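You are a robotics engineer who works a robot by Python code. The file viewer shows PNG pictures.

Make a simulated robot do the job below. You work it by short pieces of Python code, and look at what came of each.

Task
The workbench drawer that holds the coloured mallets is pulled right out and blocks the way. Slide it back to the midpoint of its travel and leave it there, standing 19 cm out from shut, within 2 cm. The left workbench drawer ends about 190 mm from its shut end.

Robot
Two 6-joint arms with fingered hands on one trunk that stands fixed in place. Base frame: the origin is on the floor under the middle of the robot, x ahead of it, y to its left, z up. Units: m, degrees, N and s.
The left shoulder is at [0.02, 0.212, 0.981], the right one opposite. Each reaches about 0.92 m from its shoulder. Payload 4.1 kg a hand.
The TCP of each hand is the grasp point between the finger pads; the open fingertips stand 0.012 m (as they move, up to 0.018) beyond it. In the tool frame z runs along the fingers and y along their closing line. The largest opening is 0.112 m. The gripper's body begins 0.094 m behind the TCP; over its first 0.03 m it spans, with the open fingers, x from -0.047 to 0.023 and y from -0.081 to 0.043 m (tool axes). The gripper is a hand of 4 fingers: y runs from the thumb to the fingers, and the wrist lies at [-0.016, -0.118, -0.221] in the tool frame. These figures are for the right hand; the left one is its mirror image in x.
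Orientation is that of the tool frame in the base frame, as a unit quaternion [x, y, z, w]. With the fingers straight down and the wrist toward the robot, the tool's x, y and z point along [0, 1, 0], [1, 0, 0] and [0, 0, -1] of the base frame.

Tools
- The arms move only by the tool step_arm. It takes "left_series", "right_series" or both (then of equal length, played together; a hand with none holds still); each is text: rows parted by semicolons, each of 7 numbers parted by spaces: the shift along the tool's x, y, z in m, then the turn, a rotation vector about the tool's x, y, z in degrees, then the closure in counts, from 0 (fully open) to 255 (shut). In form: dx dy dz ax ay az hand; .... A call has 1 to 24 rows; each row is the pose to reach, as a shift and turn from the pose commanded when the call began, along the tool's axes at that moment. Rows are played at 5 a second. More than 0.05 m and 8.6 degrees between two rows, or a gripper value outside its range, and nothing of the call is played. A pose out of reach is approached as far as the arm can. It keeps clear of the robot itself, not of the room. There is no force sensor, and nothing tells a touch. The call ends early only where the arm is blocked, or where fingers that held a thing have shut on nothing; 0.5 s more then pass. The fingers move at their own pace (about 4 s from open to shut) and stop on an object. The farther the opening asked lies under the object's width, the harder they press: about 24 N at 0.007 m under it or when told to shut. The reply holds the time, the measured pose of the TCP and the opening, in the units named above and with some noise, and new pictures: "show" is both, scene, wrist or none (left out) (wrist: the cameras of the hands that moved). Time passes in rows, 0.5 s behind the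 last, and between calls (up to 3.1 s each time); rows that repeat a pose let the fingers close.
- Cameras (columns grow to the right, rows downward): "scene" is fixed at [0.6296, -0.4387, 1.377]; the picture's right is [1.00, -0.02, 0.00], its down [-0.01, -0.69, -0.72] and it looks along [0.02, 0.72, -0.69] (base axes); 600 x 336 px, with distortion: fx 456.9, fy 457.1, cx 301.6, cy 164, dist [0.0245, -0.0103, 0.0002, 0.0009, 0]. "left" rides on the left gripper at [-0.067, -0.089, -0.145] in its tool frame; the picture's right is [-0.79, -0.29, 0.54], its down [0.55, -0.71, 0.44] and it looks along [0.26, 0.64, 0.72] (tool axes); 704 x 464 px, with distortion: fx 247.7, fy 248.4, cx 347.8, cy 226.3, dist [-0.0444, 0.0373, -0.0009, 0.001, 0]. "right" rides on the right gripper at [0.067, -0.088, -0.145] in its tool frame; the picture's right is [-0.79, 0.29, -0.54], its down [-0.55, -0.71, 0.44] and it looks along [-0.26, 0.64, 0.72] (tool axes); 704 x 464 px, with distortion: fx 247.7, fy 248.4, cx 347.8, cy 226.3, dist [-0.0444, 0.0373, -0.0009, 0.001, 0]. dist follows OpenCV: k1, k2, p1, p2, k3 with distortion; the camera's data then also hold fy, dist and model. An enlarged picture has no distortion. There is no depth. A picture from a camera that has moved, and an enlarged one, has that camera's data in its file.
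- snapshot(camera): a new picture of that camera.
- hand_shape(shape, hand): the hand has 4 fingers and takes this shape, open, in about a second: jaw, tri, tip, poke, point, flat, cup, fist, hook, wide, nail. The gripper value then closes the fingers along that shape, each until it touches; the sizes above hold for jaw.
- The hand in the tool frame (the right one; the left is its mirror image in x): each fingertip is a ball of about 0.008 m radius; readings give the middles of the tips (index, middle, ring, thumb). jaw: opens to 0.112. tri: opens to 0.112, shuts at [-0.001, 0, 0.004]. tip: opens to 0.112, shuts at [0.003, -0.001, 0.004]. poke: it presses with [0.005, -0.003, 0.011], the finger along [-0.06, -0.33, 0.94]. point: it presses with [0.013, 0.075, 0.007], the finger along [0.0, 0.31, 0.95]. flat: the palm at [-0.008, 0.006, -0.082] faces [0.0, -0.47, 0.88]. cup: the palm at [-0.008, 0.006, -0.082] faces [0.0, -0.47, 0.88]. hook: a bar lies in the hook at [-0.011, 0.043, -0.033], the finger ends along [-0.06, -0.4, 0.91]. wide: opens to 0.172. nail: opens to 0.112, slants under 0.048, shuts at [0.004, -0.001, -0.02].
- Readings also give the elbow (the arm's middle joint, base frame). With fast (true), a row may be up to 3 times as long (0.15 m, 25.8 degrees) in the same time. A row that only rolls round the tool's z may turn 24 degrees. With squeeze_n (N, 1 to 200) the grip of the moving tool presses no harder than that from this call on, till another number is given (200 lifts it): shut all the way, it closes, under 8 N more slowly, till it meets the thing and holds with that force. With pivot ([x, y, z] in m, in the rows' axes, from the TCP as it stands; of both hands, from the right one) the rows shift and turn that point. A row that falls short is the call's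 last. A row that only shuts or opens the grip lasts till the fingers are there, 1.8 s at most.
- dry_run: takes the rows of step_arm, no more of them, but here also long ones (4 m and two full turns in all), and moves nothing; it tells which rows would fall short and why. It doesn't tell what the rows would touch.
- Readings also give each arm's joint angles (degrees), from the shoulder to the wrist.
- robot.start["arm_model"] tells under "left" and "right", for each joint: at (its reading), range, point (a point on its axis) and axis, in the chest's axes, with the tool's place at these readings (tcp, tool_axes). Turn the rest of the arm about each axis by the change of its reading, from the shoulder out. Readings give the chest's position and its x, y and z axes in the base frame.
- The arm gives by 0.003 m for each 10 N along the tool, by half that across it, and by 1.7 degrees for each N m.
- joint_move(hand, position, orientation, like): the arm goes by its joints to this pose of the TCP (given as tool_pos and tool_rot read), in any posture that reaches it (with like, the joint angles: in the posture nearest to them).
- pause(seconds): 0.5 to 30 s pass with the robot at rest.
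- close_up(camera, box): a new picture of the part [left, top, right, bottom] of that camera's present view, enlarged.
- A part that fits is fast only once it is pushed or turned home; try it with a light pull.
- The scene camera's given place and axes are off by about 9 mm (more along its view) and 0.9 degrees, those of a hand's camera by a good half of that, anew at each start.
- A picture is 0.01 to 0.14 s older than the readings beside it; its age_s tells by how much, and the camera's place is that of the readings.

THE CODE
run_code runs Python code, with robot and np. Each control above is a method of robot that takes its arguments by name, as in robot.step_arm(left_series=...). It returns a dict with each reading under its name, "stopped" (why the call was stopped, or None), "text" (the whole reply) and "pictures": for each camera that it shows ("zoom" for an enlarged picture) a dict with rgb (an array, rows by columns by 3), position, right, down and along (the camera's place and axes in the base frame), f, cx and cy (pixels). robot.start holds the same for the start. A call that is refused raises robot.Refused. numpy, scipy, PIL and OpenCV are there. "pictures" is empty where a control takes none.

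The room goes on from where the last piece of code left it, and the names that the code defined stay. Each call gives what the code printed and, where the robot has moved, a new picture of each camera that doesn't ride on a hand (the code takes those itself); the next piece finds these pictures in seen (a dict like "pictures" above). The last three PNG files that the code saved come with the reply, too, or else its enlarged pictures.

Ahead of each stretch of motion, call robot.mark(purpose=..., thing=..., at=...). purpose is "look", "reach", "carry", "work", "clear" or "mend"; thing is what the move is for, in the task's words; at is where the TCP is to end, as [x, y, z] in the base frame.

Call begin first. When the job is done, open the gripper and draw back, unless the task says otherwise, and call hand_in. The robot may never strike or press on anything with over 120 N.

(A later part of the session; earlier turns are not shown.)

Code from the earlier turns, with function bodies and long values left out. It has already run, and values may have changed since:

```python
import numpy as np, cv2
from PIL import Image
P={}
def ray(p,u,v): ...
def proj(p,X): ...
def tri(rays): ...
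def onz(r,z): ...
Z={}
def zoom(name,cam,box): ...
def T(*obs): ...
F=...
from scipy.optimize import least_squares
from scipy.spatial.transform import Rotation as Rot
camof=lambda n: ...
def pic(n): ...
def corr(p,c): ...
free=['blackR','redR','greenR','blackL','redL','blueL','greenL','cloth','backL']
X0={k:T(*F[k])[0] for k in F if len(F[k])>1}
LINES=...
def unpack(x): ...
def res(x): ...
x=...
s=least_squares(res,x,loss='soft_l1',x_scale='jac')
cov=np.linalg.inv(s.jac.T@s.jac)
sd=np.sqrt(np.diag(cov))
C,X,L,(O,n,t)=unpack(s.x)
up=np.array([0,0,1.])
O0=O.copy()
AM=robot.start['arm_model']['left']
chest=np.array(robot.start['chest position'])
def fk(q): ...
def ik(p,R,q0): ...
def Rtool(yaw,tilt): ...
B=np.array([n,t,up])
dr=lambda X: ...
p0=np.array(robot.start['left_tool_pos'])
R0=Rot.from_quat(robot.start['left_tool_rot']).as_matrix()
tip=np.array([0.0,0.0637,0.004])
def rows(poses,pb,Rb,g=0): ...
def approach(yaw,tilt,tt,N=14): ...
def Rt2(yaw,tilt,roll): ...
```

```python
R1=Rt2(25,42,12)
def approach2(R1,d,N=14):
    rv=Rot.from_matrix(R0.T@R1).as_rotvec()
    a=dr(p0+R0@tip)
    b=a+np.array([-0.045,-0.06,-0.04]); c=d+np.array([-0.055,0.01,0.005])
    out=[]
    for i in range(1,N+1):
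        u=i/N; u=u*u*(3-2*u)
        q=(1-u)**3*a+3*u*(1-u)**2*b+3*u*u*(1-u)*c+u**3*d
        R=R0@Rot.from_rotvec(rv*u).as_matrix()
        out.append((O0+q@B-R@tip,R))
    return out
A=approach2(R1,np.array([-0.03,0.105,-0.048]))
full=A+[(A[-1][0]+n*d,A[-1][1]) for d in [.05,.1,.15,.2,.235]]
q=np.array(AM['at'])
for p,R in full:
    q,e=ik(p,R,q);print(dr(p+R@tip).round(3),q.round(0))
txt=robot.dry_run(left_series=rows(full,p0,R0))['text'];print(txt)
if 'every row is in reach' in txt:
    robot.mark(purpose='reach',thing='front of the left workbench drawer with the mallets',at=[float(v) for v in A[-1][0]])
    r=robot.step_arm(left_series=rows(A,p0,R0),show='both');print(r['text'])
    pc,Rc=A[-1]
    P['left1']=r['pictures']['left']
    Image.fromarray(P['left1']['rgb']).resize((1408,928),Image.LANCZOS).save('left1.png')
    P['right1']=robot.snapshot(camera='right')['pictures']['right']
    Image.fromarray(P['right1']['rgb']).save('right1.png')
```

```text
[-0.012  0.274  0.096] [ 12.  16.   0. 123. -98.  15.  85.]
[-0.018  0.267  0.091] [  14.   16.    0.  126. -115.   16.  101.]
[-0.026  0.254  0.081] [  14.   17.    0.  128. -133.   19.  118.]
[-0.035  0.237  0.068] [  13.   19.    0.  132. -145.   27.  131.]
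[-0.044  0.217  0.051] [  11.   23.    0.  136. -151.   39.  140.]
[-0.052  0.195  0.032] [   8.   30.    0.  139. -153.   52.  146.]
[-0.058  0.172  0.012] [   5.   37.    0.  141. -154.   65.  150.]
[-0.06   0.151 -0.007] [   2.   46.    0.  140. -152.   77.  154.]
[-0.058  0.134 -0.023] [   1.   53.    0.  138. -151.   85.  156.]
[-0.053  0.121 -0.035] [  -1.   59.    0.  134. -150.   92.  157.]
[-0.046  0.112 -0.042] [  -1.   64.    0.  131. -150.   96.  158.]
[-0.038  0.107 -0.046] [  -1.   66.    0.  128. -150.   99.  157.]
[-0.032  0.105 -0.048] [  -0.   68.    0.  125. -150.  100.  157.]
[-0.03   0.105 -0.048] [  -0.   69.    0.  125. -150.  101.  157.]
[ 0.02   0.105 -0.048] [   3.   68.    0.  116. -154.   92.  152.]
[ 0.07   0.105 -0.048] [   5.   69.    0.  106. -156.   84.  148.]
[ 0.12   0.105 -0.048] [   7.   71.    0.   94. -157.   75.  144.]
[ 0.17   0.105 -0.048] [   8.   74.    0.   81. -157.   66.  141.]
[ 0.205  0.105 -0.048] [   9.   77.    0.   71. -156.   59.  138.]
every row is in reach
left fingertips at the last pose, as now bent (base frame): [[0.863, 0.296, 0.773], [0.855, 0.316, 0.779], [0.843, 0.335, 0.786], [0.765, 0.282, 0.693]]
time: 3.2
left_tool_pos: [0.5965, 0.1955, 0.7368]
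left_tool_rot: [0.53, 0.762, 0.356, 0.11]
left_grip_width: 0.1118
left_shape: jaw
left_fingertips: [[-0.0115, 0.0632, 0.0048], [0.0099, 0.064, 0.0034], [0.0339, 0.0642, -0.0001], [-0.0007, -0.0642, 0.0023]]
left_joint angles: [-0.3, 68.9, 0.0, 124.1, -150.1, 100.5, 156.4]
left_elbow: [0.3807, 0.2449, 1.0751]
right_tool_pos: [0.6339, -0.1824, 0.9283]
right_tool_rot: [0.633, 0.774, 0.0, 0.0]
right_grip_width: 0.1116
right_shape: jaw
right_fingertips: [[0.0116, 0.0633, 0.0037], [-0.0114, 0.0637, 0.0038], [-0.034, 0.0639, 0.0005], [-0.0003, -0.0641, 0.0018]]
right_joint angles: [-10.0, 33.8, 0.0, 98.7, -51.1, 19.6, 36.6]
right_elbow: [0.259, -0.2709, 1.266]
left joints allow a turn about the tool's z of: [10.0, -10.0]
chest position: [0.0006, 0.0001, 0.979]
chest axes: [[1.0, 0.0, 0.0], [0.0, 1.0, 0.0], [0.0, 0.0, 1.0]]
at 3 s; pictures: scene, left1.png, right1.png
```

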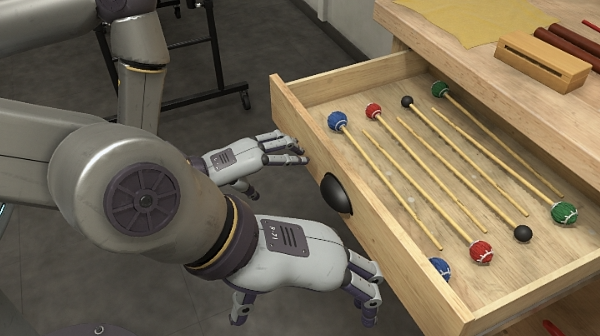

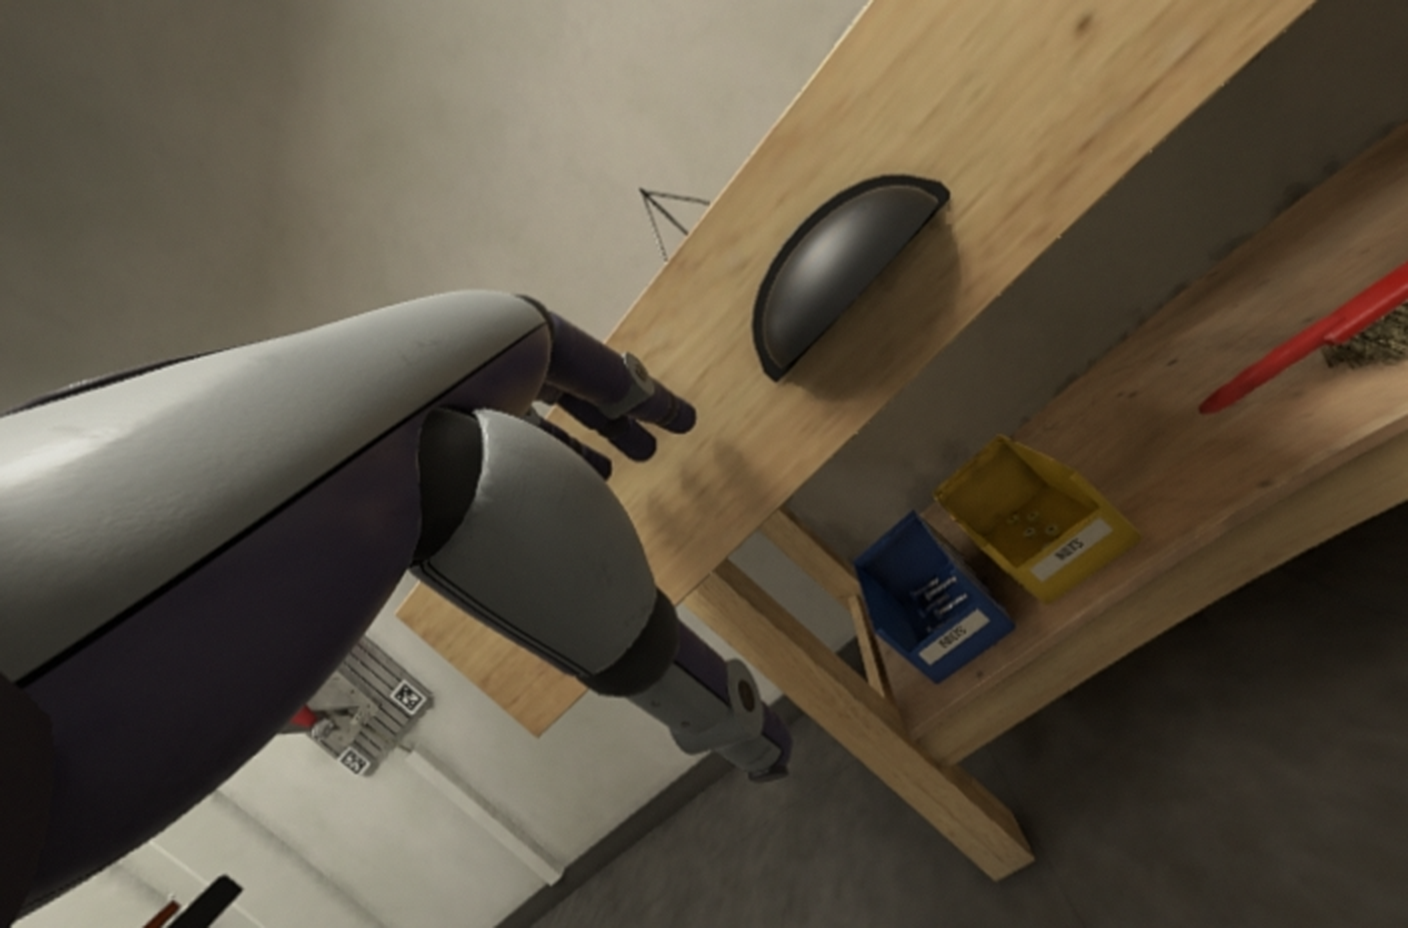

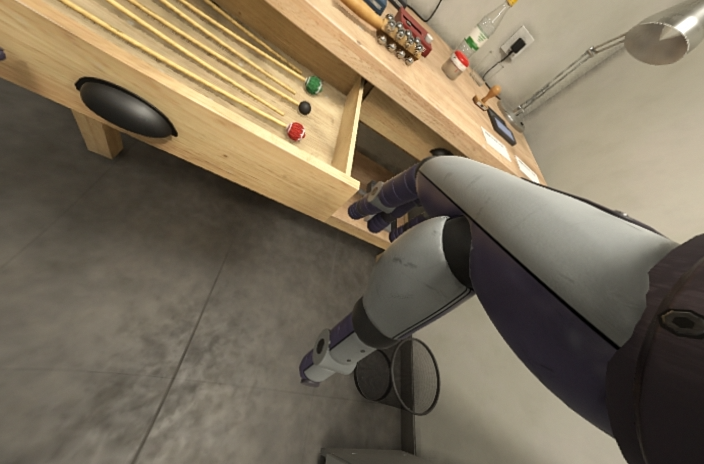

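```python
zoom('s_d','scene',[255,120,375,220])
h=lambda u,v:((u+.5)/2-.5,(v+.5)/2-.5)
P['m1']=P['left1']
F2={k:list(v) for k,v in F.items()}
F2['hL'].append(('m1',*h(776,381)));F2['hR'].append(('m1',*h(951,196)));F2['knot'].append(('m1',*h(1084,23)))
F2['FL_top_out'].append(('m1',*h(396,613)));F2['FL_bot_out'].append(('m1',*h(537,738)))
F2['hR']=[o for o in F2['hR'] if o[0]!='l_b']
L2={k:list(v) for k,v in LINES.items()}
L2['top_out']+=[('m1',*h(870,0)),('m1',*h(606,340))];L2['bot_out']+=[('m1',*h(1316,0)),('m1',*h(778,509))]
RR={'m':Rc@R0.T}
def cp(nm,C):
    if nm[0] in RR:
        M=RR[nm[0]];return corr(pic(nm),np.r_[M@C['left'][:3],M@C['left'][3:]])
    return corr(pic(nm),C[camof(nm)])
def res2(x):
    C,X,L,(O,n,t)=unpack(x); r=[]
    for k,obs in F2.items():
        for nm,u,v in obs: r+=list((proj(cp(nm,C),X[k])[0]-[u,v])/1.3)
    for k,obs in L2.items():
        for nm,u,v in obs:
            p=cp(nm,C);o,d=ray(p,u,v)
            N=np.cross(L[k]-o,t);N/=np.linalg.norm(N);r.append(N@d*p['f']/1.3)
    for c,s in [('scene',1),('left',.6),('right',.6)]:
        r+=list(C[c][:3]/(.007*s))+list(C[c][3:]/np.radians(.55*s))
    r+=[(X['redR'][2]-X['redL'][2])/.001,(X['greenR'][2]-X['greenL'][2])/.001,(X['blackR'][2]-X['blackL'][2])/.001]
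    return np.array(r)
s2=least_squares(res2,s.x,loss='soft_l1',x_scale='jac')
sd=np.sqrt(np.diag(np.linalg.inv(s2.jac.T@s2.jac)))
C2,X2,_,(O2,n2,t2)=unpack(s2.x)
for nm,v,e in zip('x0,y0,zt,yaw,W,H,th,D,d1,z1,hw,hz,kt,kz'.split(','),s2.x[18:32],sd[18:32]): print(nm,round(v,4),round(e,4))
print(np.degrees(s2.x[21]))
for c in C2: print(c,C2[c][:3].round(4),np.degrees(C2[c][3:]).round(2))
print(res2(s2.x).round(1))
B2=np.array([n2,t2,up])
tips=np.array(r['left_fingertips'])@Rc.T+pc
print(((tips-O2)@B2.T).round(4)); print(proj(cp('s_d',C2),tips))
```

```text
s_d (332, 600, 3) {'position': array([ 0.6296, -0.4387,  1.377 ]), 'right': array([ 0.9998, -0.0214,  0.    ]), 'down': array([-0.0148, -0.6896, -0.724 ]), 'along': array([ 0.0155,  0.7239, -0.6898]), 'f': 1517.3, 'cx': 255.5, 'cy': 146.0, 'age_s': 0.041}
x0 0.7083 0.0024
y0 0.1246 0.0032
zt 0.8254 0.0021
yaw 0.4238 0.0036
W 0.625 0.0028
H 0.1182 0.001
th 0.0163 0.0006
D 0.3845 0.004
d1 0.3308 0.0036
z1 0.0061 0.0025
hw 0.0512 0.0004
hz 0.0743 0.0008
kt -0.1162 0.0008
kz 0.0669 0.0009
24.280446559615058
scene [ 0.0009  0.0071 -0.0156] [ 0.09  0.24 -0.14]
left [-0.0034 -0.0018 -0.0013] [ 0.24 -0.32  0.26]
right [-0.0021 -0.0044  0.0046] [-0.08  0.71  0.14]
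[-0.2  0.1 -0.5  0.   0.   0.7 -0.2  0.3  0.5 -0.1  0.5 -0.7 -0.  -0.4
  0.7  0.2 -0.2  0.4  0.3  0.9  0.  -0.1  0.3 -0.4  0.  -0.1  0.1  0.
  0.1  0.1 -0.2  0.3  0.2 -0.1 -0.1  0.  -0.  -0.1  0.3  0.1  0.   0.2
  0.  -0.   0.   0.  -0.2  0.  -0.1 -0.2 -0.3  0.4 -0.3 -0.2 -0.  -0.1
  0.1 -0.   1.3  0.2 -0.  -0.8  0.3  0.3 -0.7  0.9 -0.  -0.6  0.2  0.6
  1.1 -0.2 -0.6  0.1 -1.5 -0.  -0.   0.2 -0.2 -0.1  0.1 -0.2  0.2  0.1
  0.6 -0.9  1.  -0.9 -0.1 -0.6 -0.4 -0.1 -0.   0.1 -0.2  0.3  0.9 -0.5
 -0.3 -0.9 -0.7  3.2 -0.4  0.   0.1  0.8 -0.9  0.3  0.4  0.2 -0.1 -0.6
 -0.4  0.1  1.  -2.2  0.2  0.4 -0.3 -0.8 -0.4 -0.3  0.7 -1.   0.8 -0.5
 -1.1  1.1 -0.2  2.2  0.4  0.1  0.1 -0. ]
[[-0.0231  0.0939 -0.0535]
 [-0.0237  0.1145 -0.0475]
 [-0.0262  0.1374 -0.0398]
 [-0.1195  0.1206 -0.1331]]
[[265.34624712 131.53860711]
 [248.75758436 102.3150453 ]
 [227.87927446  70.14788971]
 [100.70134958 249.6468141 ]]
at 3 s; pictures: s_d.png
```

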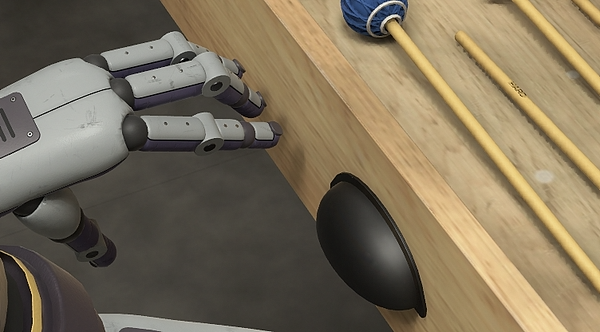

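```python
S=0.207
W=[(pc+n2*S*(lambda u:u*u*(3-2*u))(i/24),Rc) for i in range(1,25)]
robot.mark(purpose='work',thing='left workbench drawer with the mallets: push to the midpoint of its travel',at=[float(v) for v in W[-1][0]])
r=robot.step_arm(left_series=rows(W,pc,Rc),show='both');print(r['text']);print(r['stopped'],W[-1][0])
pc1=W[-1][0]
P['m2']=r['pictures']['left'];Image.fromarray(P['m2']['rgb']).resize((1408,928),Image.LANCZOS).save('left2.png')
P['r2']=robot.snapshot(camera='right')['pictures']['right'];Image.fromarray(P['r2']['rgb']).resize((1408,928),Image.LANCZOS).save('right2.png')
P['s2']=r['pictures']['scene'];Image.fromarray(P['s2']['rgb']).resize((1200,672),Image.LANCZOS).save('scene2.png')
```

```text
time: 8.4
left_tool_pos: [0.7814, 0.2813, 0.7372]
left_tool_rot: [0.528, 0.761, 0.359, 0.113]
left_grip_width: 0.1107
left_shape: jaw
left_fingertips: [[-0.0119, 0.0622, 0.0032], [0.0112, 0.0618, 0.0051], [0.0339, 0.0642, -0.0001], [-0.0007, -0.0642, 0.0023]]
left_joint angles: [8.6, 74.5, 0.0, 79.5, -157.5, 65.4, 140.4]
left_elbow: [0.3822, 0.2863, 1.0211]
right_tool_pos: [0.6336, -0.1825, 0.9284]
right_tool_rot: [0.633, 0.774, 0.0, 0.0]
right_grip_width: 0.1116
right_shape: jaw
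right_fingertips: [[0.0116, 0.0633, 0.0037], [-0.0114, 0.0637, 0.0038], [-0.034, 0.0639, 0.0005], [-0.0003, -0.0641, 0.0018]]
right_joint angles: [-10.0, 33.8, 0.0, 98.7, -51.1, 19.6, 36.6]
right_elbow: [0.259, -0.2709, 1.266]
left joints allow a turn about the tool's z of: [10.0, -60.0]
chest position: [0.0004, 0.0, 0.979]
chest axes: [[1.0, 0.0, 0.0002], [0.0, 1.0, 0.0001], [-0.0002, -0.0001, 1.0]]
None [0.783753   0.28218461 0.73628419]
at 8 s; pictures: scene, left2.png, right2.png, scene2.png
```

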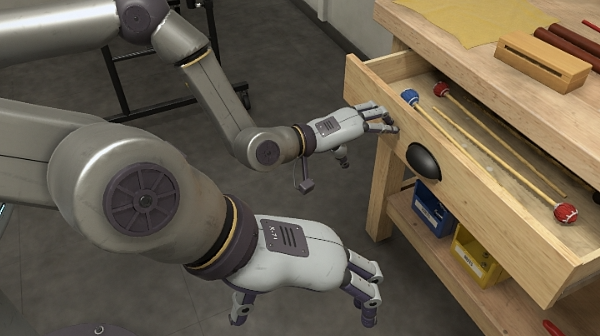

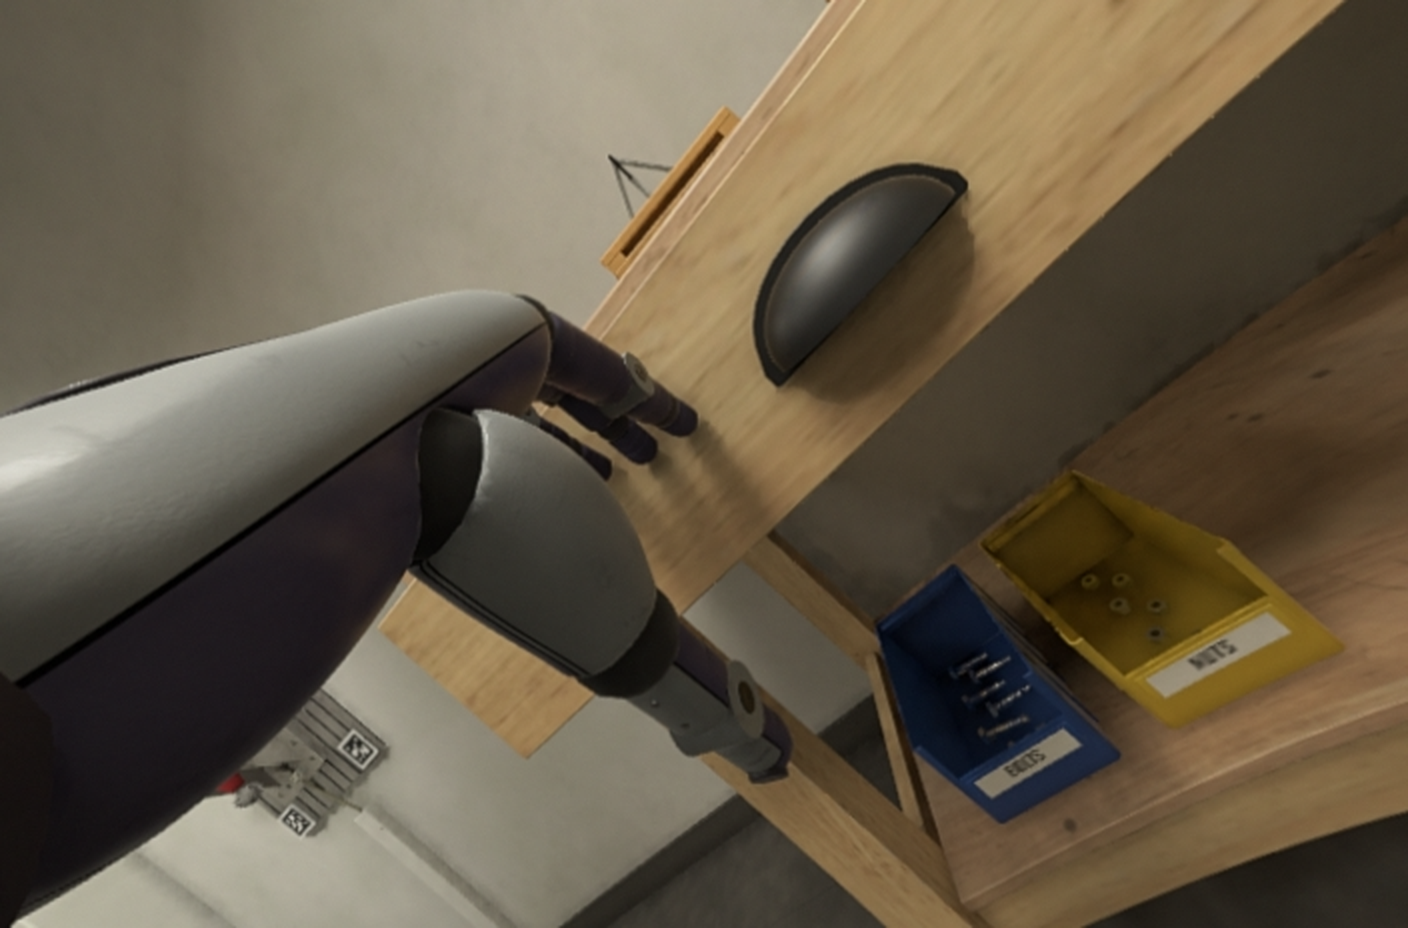

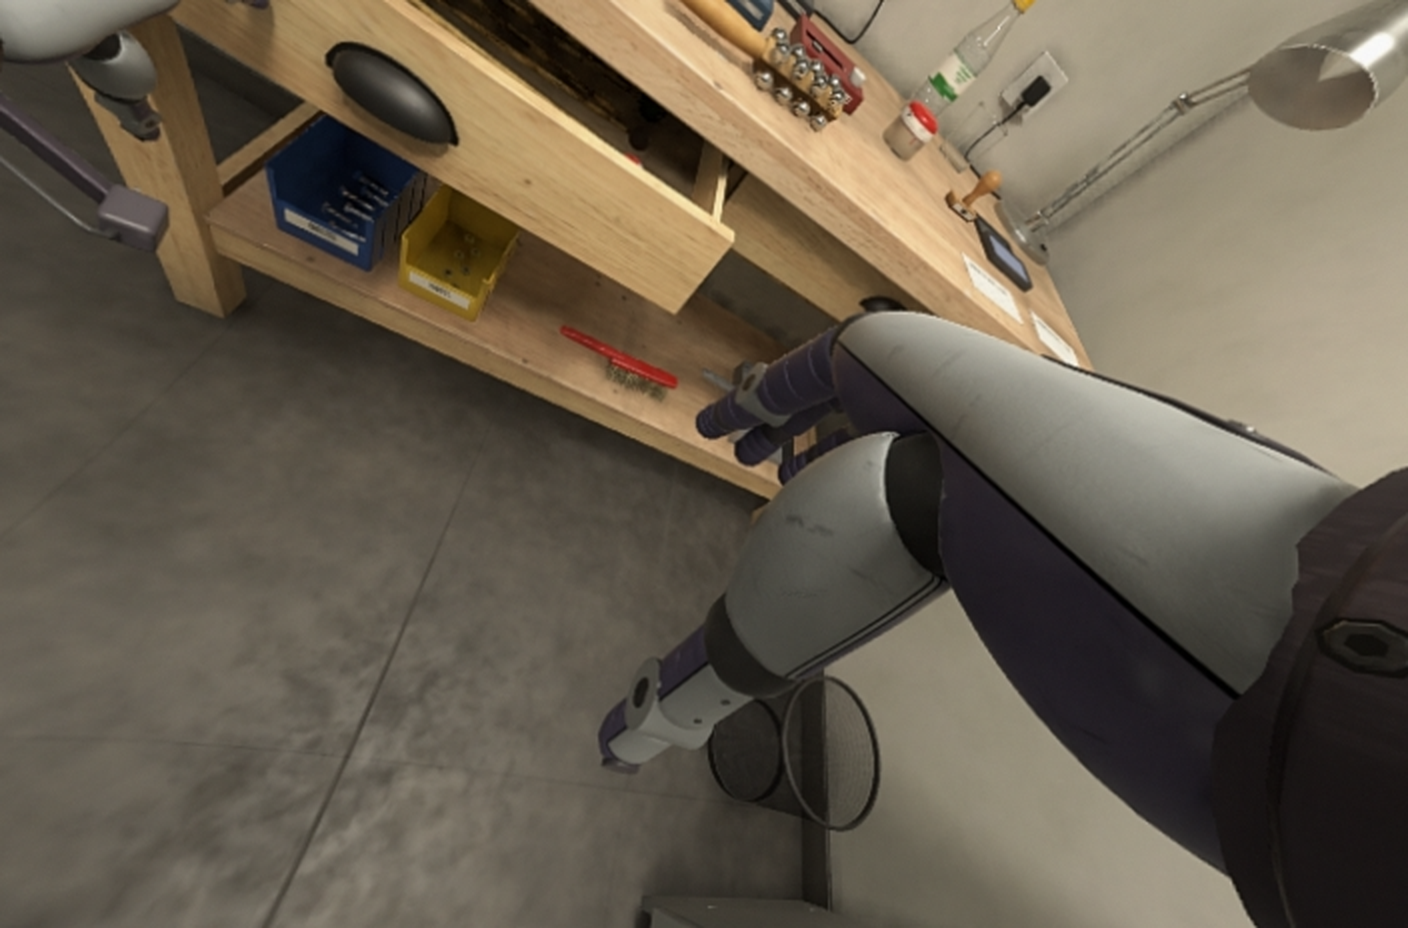

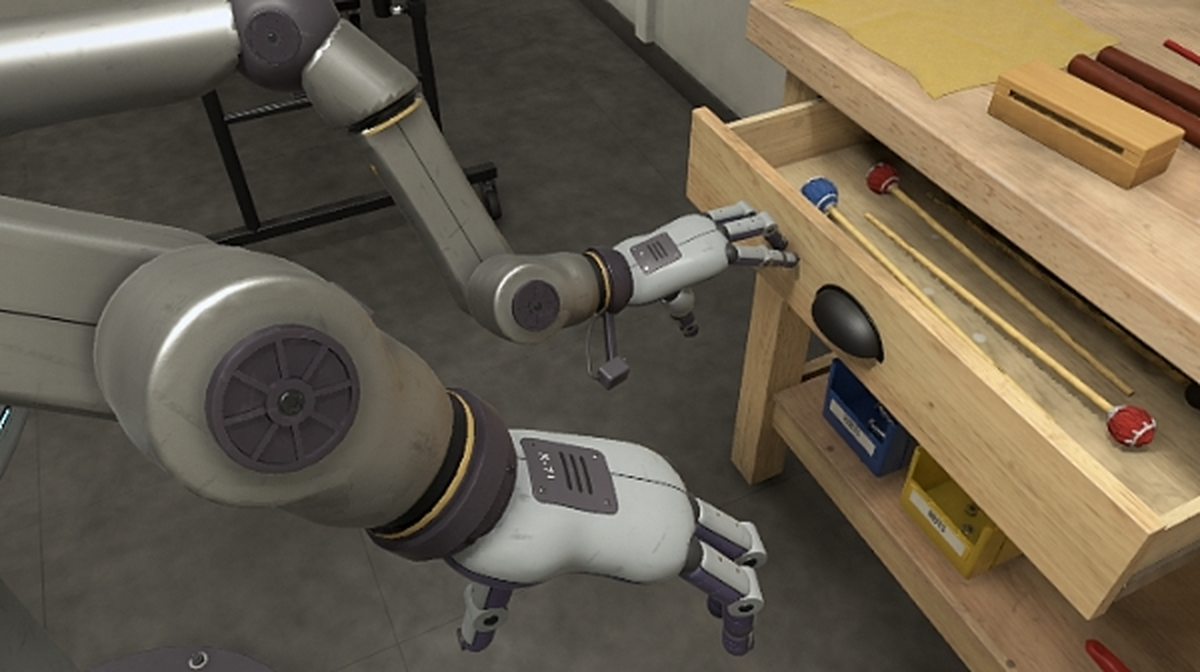

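```python
def slide(k,nm,u,v):
    f=lambda d:proj(cp(nm,C2),X2[k]+n2*d[0])[0]-[u,v]
    q=least_squares(f,[.19]);return round(q.x[0],4),q.fun.round(1)
for k,nm,u,v in [('FL_top_out','s2',693,110),('FL_bot_out','s2',687,198),('FR_top_out','s2',1150,533),('FR_bot_out','s2',1090,620),('FR_top_out','r2',733,241),('FR_bot_out','r2',675,316),('redL','s2',882,178),('redR','s2',1131,426),('blueL','s2',819,195)]:
    print(k,nm,slide(k,nm,*h(u,v)))
Rm=Rot.from_quat(r['left_tool_rot']).as_matrix()
print(((np.array(r['left_fingertips'])@Rm.T+r['left_tool_pos']-O2)@B2.T).round(4))
```

```text
FL_top_out s2 (np.float64(0.1884), array([0.2, 0.6]))
FL_bot_out s2 (np.float64(0.188), array([-0.1, -0.3]))
FR_top_out s2 (np.float64(0.189), array([0.7, 1.4]))
FR_bot_out s2 (np.float64(0.1913), array([0.6, 1.1]))
FR_top_out r2 (np.float64(0.1907), array([0.8, 0.1]))
FR_bot_out r2 (np.float64(0.1879), array([0.3, 0.1]))
redL s2 (np.float64(0.1877), array([0.3, 1.1]))
redR s2 (np.float64(0.1884), array([0.3, 0.7]))
blueL s2 (np.float64(0.1898), array([0.4, 1.2]))
[[ 0.1791  0.0936 -0.0515]
 [ 0.1798  0.1166 -0.0484]
 [ 0.1777  0.1376 -0.0383]
 [ 0.0855  0.1207 -0.1327]]
at 8 s; pictures: none, as the robot has not moved
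```

```python
Wb=[(pc1+(-n2*0.13+up*0.02)*(lambda u:u*u*(3-2*u))(i/7),Rc) for i in range(1,8)]
robot.mark(purpose='clear',thing='left workbench drawer with the mallets',at=[float(v) for v in Wb[-1][0]])
r=robot.step_arm(left_series=rows(Wb,pc1,Rc),show='scene');print(r['text'],r['stopped'])
P['s3']=r['pictures']['scene'];Image.fromarray(P['s3']['rgb']).resize((1200,672),Image.LANCZOS).save('scene3.png')
g=lambda k:cv2.cvtColor(P[k]['rgb'],cv2.COLOR_RGB2GRAY)
pts=np.array([[346,55],[575,266],[545,309],[421,160],[565,213]],np.float32).reshape(-1,1,2)
q,st,_=cv2.calcOpticalFlowPyrLK(g('s2'),g('s3'),pts,None,winSize=(15,15),maxLevel=0);print((q-pts).round(2).reshape(-1,2))
```

```text
time: 10.2
left_tool_pos: [0.6654, 0.2285, 0.7579]
left_tool_rot: [0.53, 0.761, 0.357, 0.112]
left_grip_width: 0.1076
left_shape: jaw
left_fingertips: [[-0.012, 0.0635, 0.0037], [0.0109, 0.0647, 0.0041], [0.0339, 0.0642, -0.0001], [-0.0007, -0.0642, 0.0023]]
left_joint angles: [3.2, 65.8, 0.0, 111.7, -154.2, 87.0, 149.0]
left_elbow: [0.3719, 0.2689, 1.0844]
right_tool_pos: [0.6338, -0.1824, 0.9283]
right_tool_rot: [0.633, 0.774, 0.0, 0.0]
right_grip_width: 0.1116
right_shape: jaw
right_fingertips: [[0.0116, 0.0633, 0.0037], [-0.0114, 0.0637, 0.0038], [-0.034, 0.0639, 0.0005], [-0.0003, -0.0641, 0.0018]]
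right_joint angles: [-10.0, 33.8, 0.0, 98.6, -51.1, 19.6, 36.5]
right_elbow: [0.259, -0.2709, 1.266]
left joints allow a turn about the tool's z of: [10.0, -30.0]
chest position: [0.0006, 0.0001, 0.979]
chest axes: [[1.0, 0.0, 0.0], [0.0, 1.0, 0.0], [0.0, 0.0, 1.0]] None
[[ 0.05 -0.03]
 [ 0.08 -0.05]
 [ 0.08 -0.04]
 [-0.02 -0.02]
 [ 0.09  0.  ]]
at 10 s; pictures: scene, scene3.png
```

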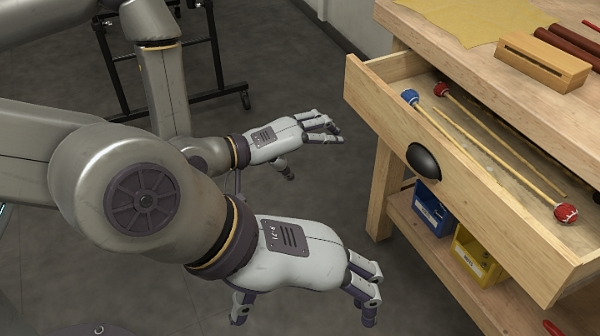

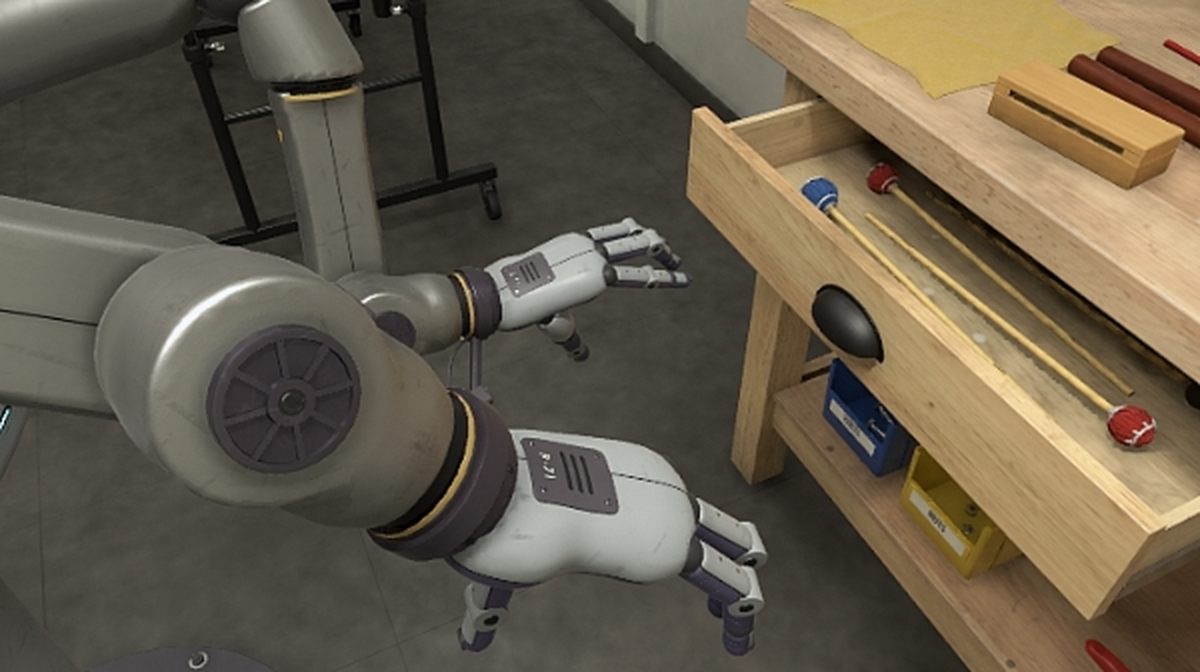

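Request:
hand_in()

```text
Handed in.
```

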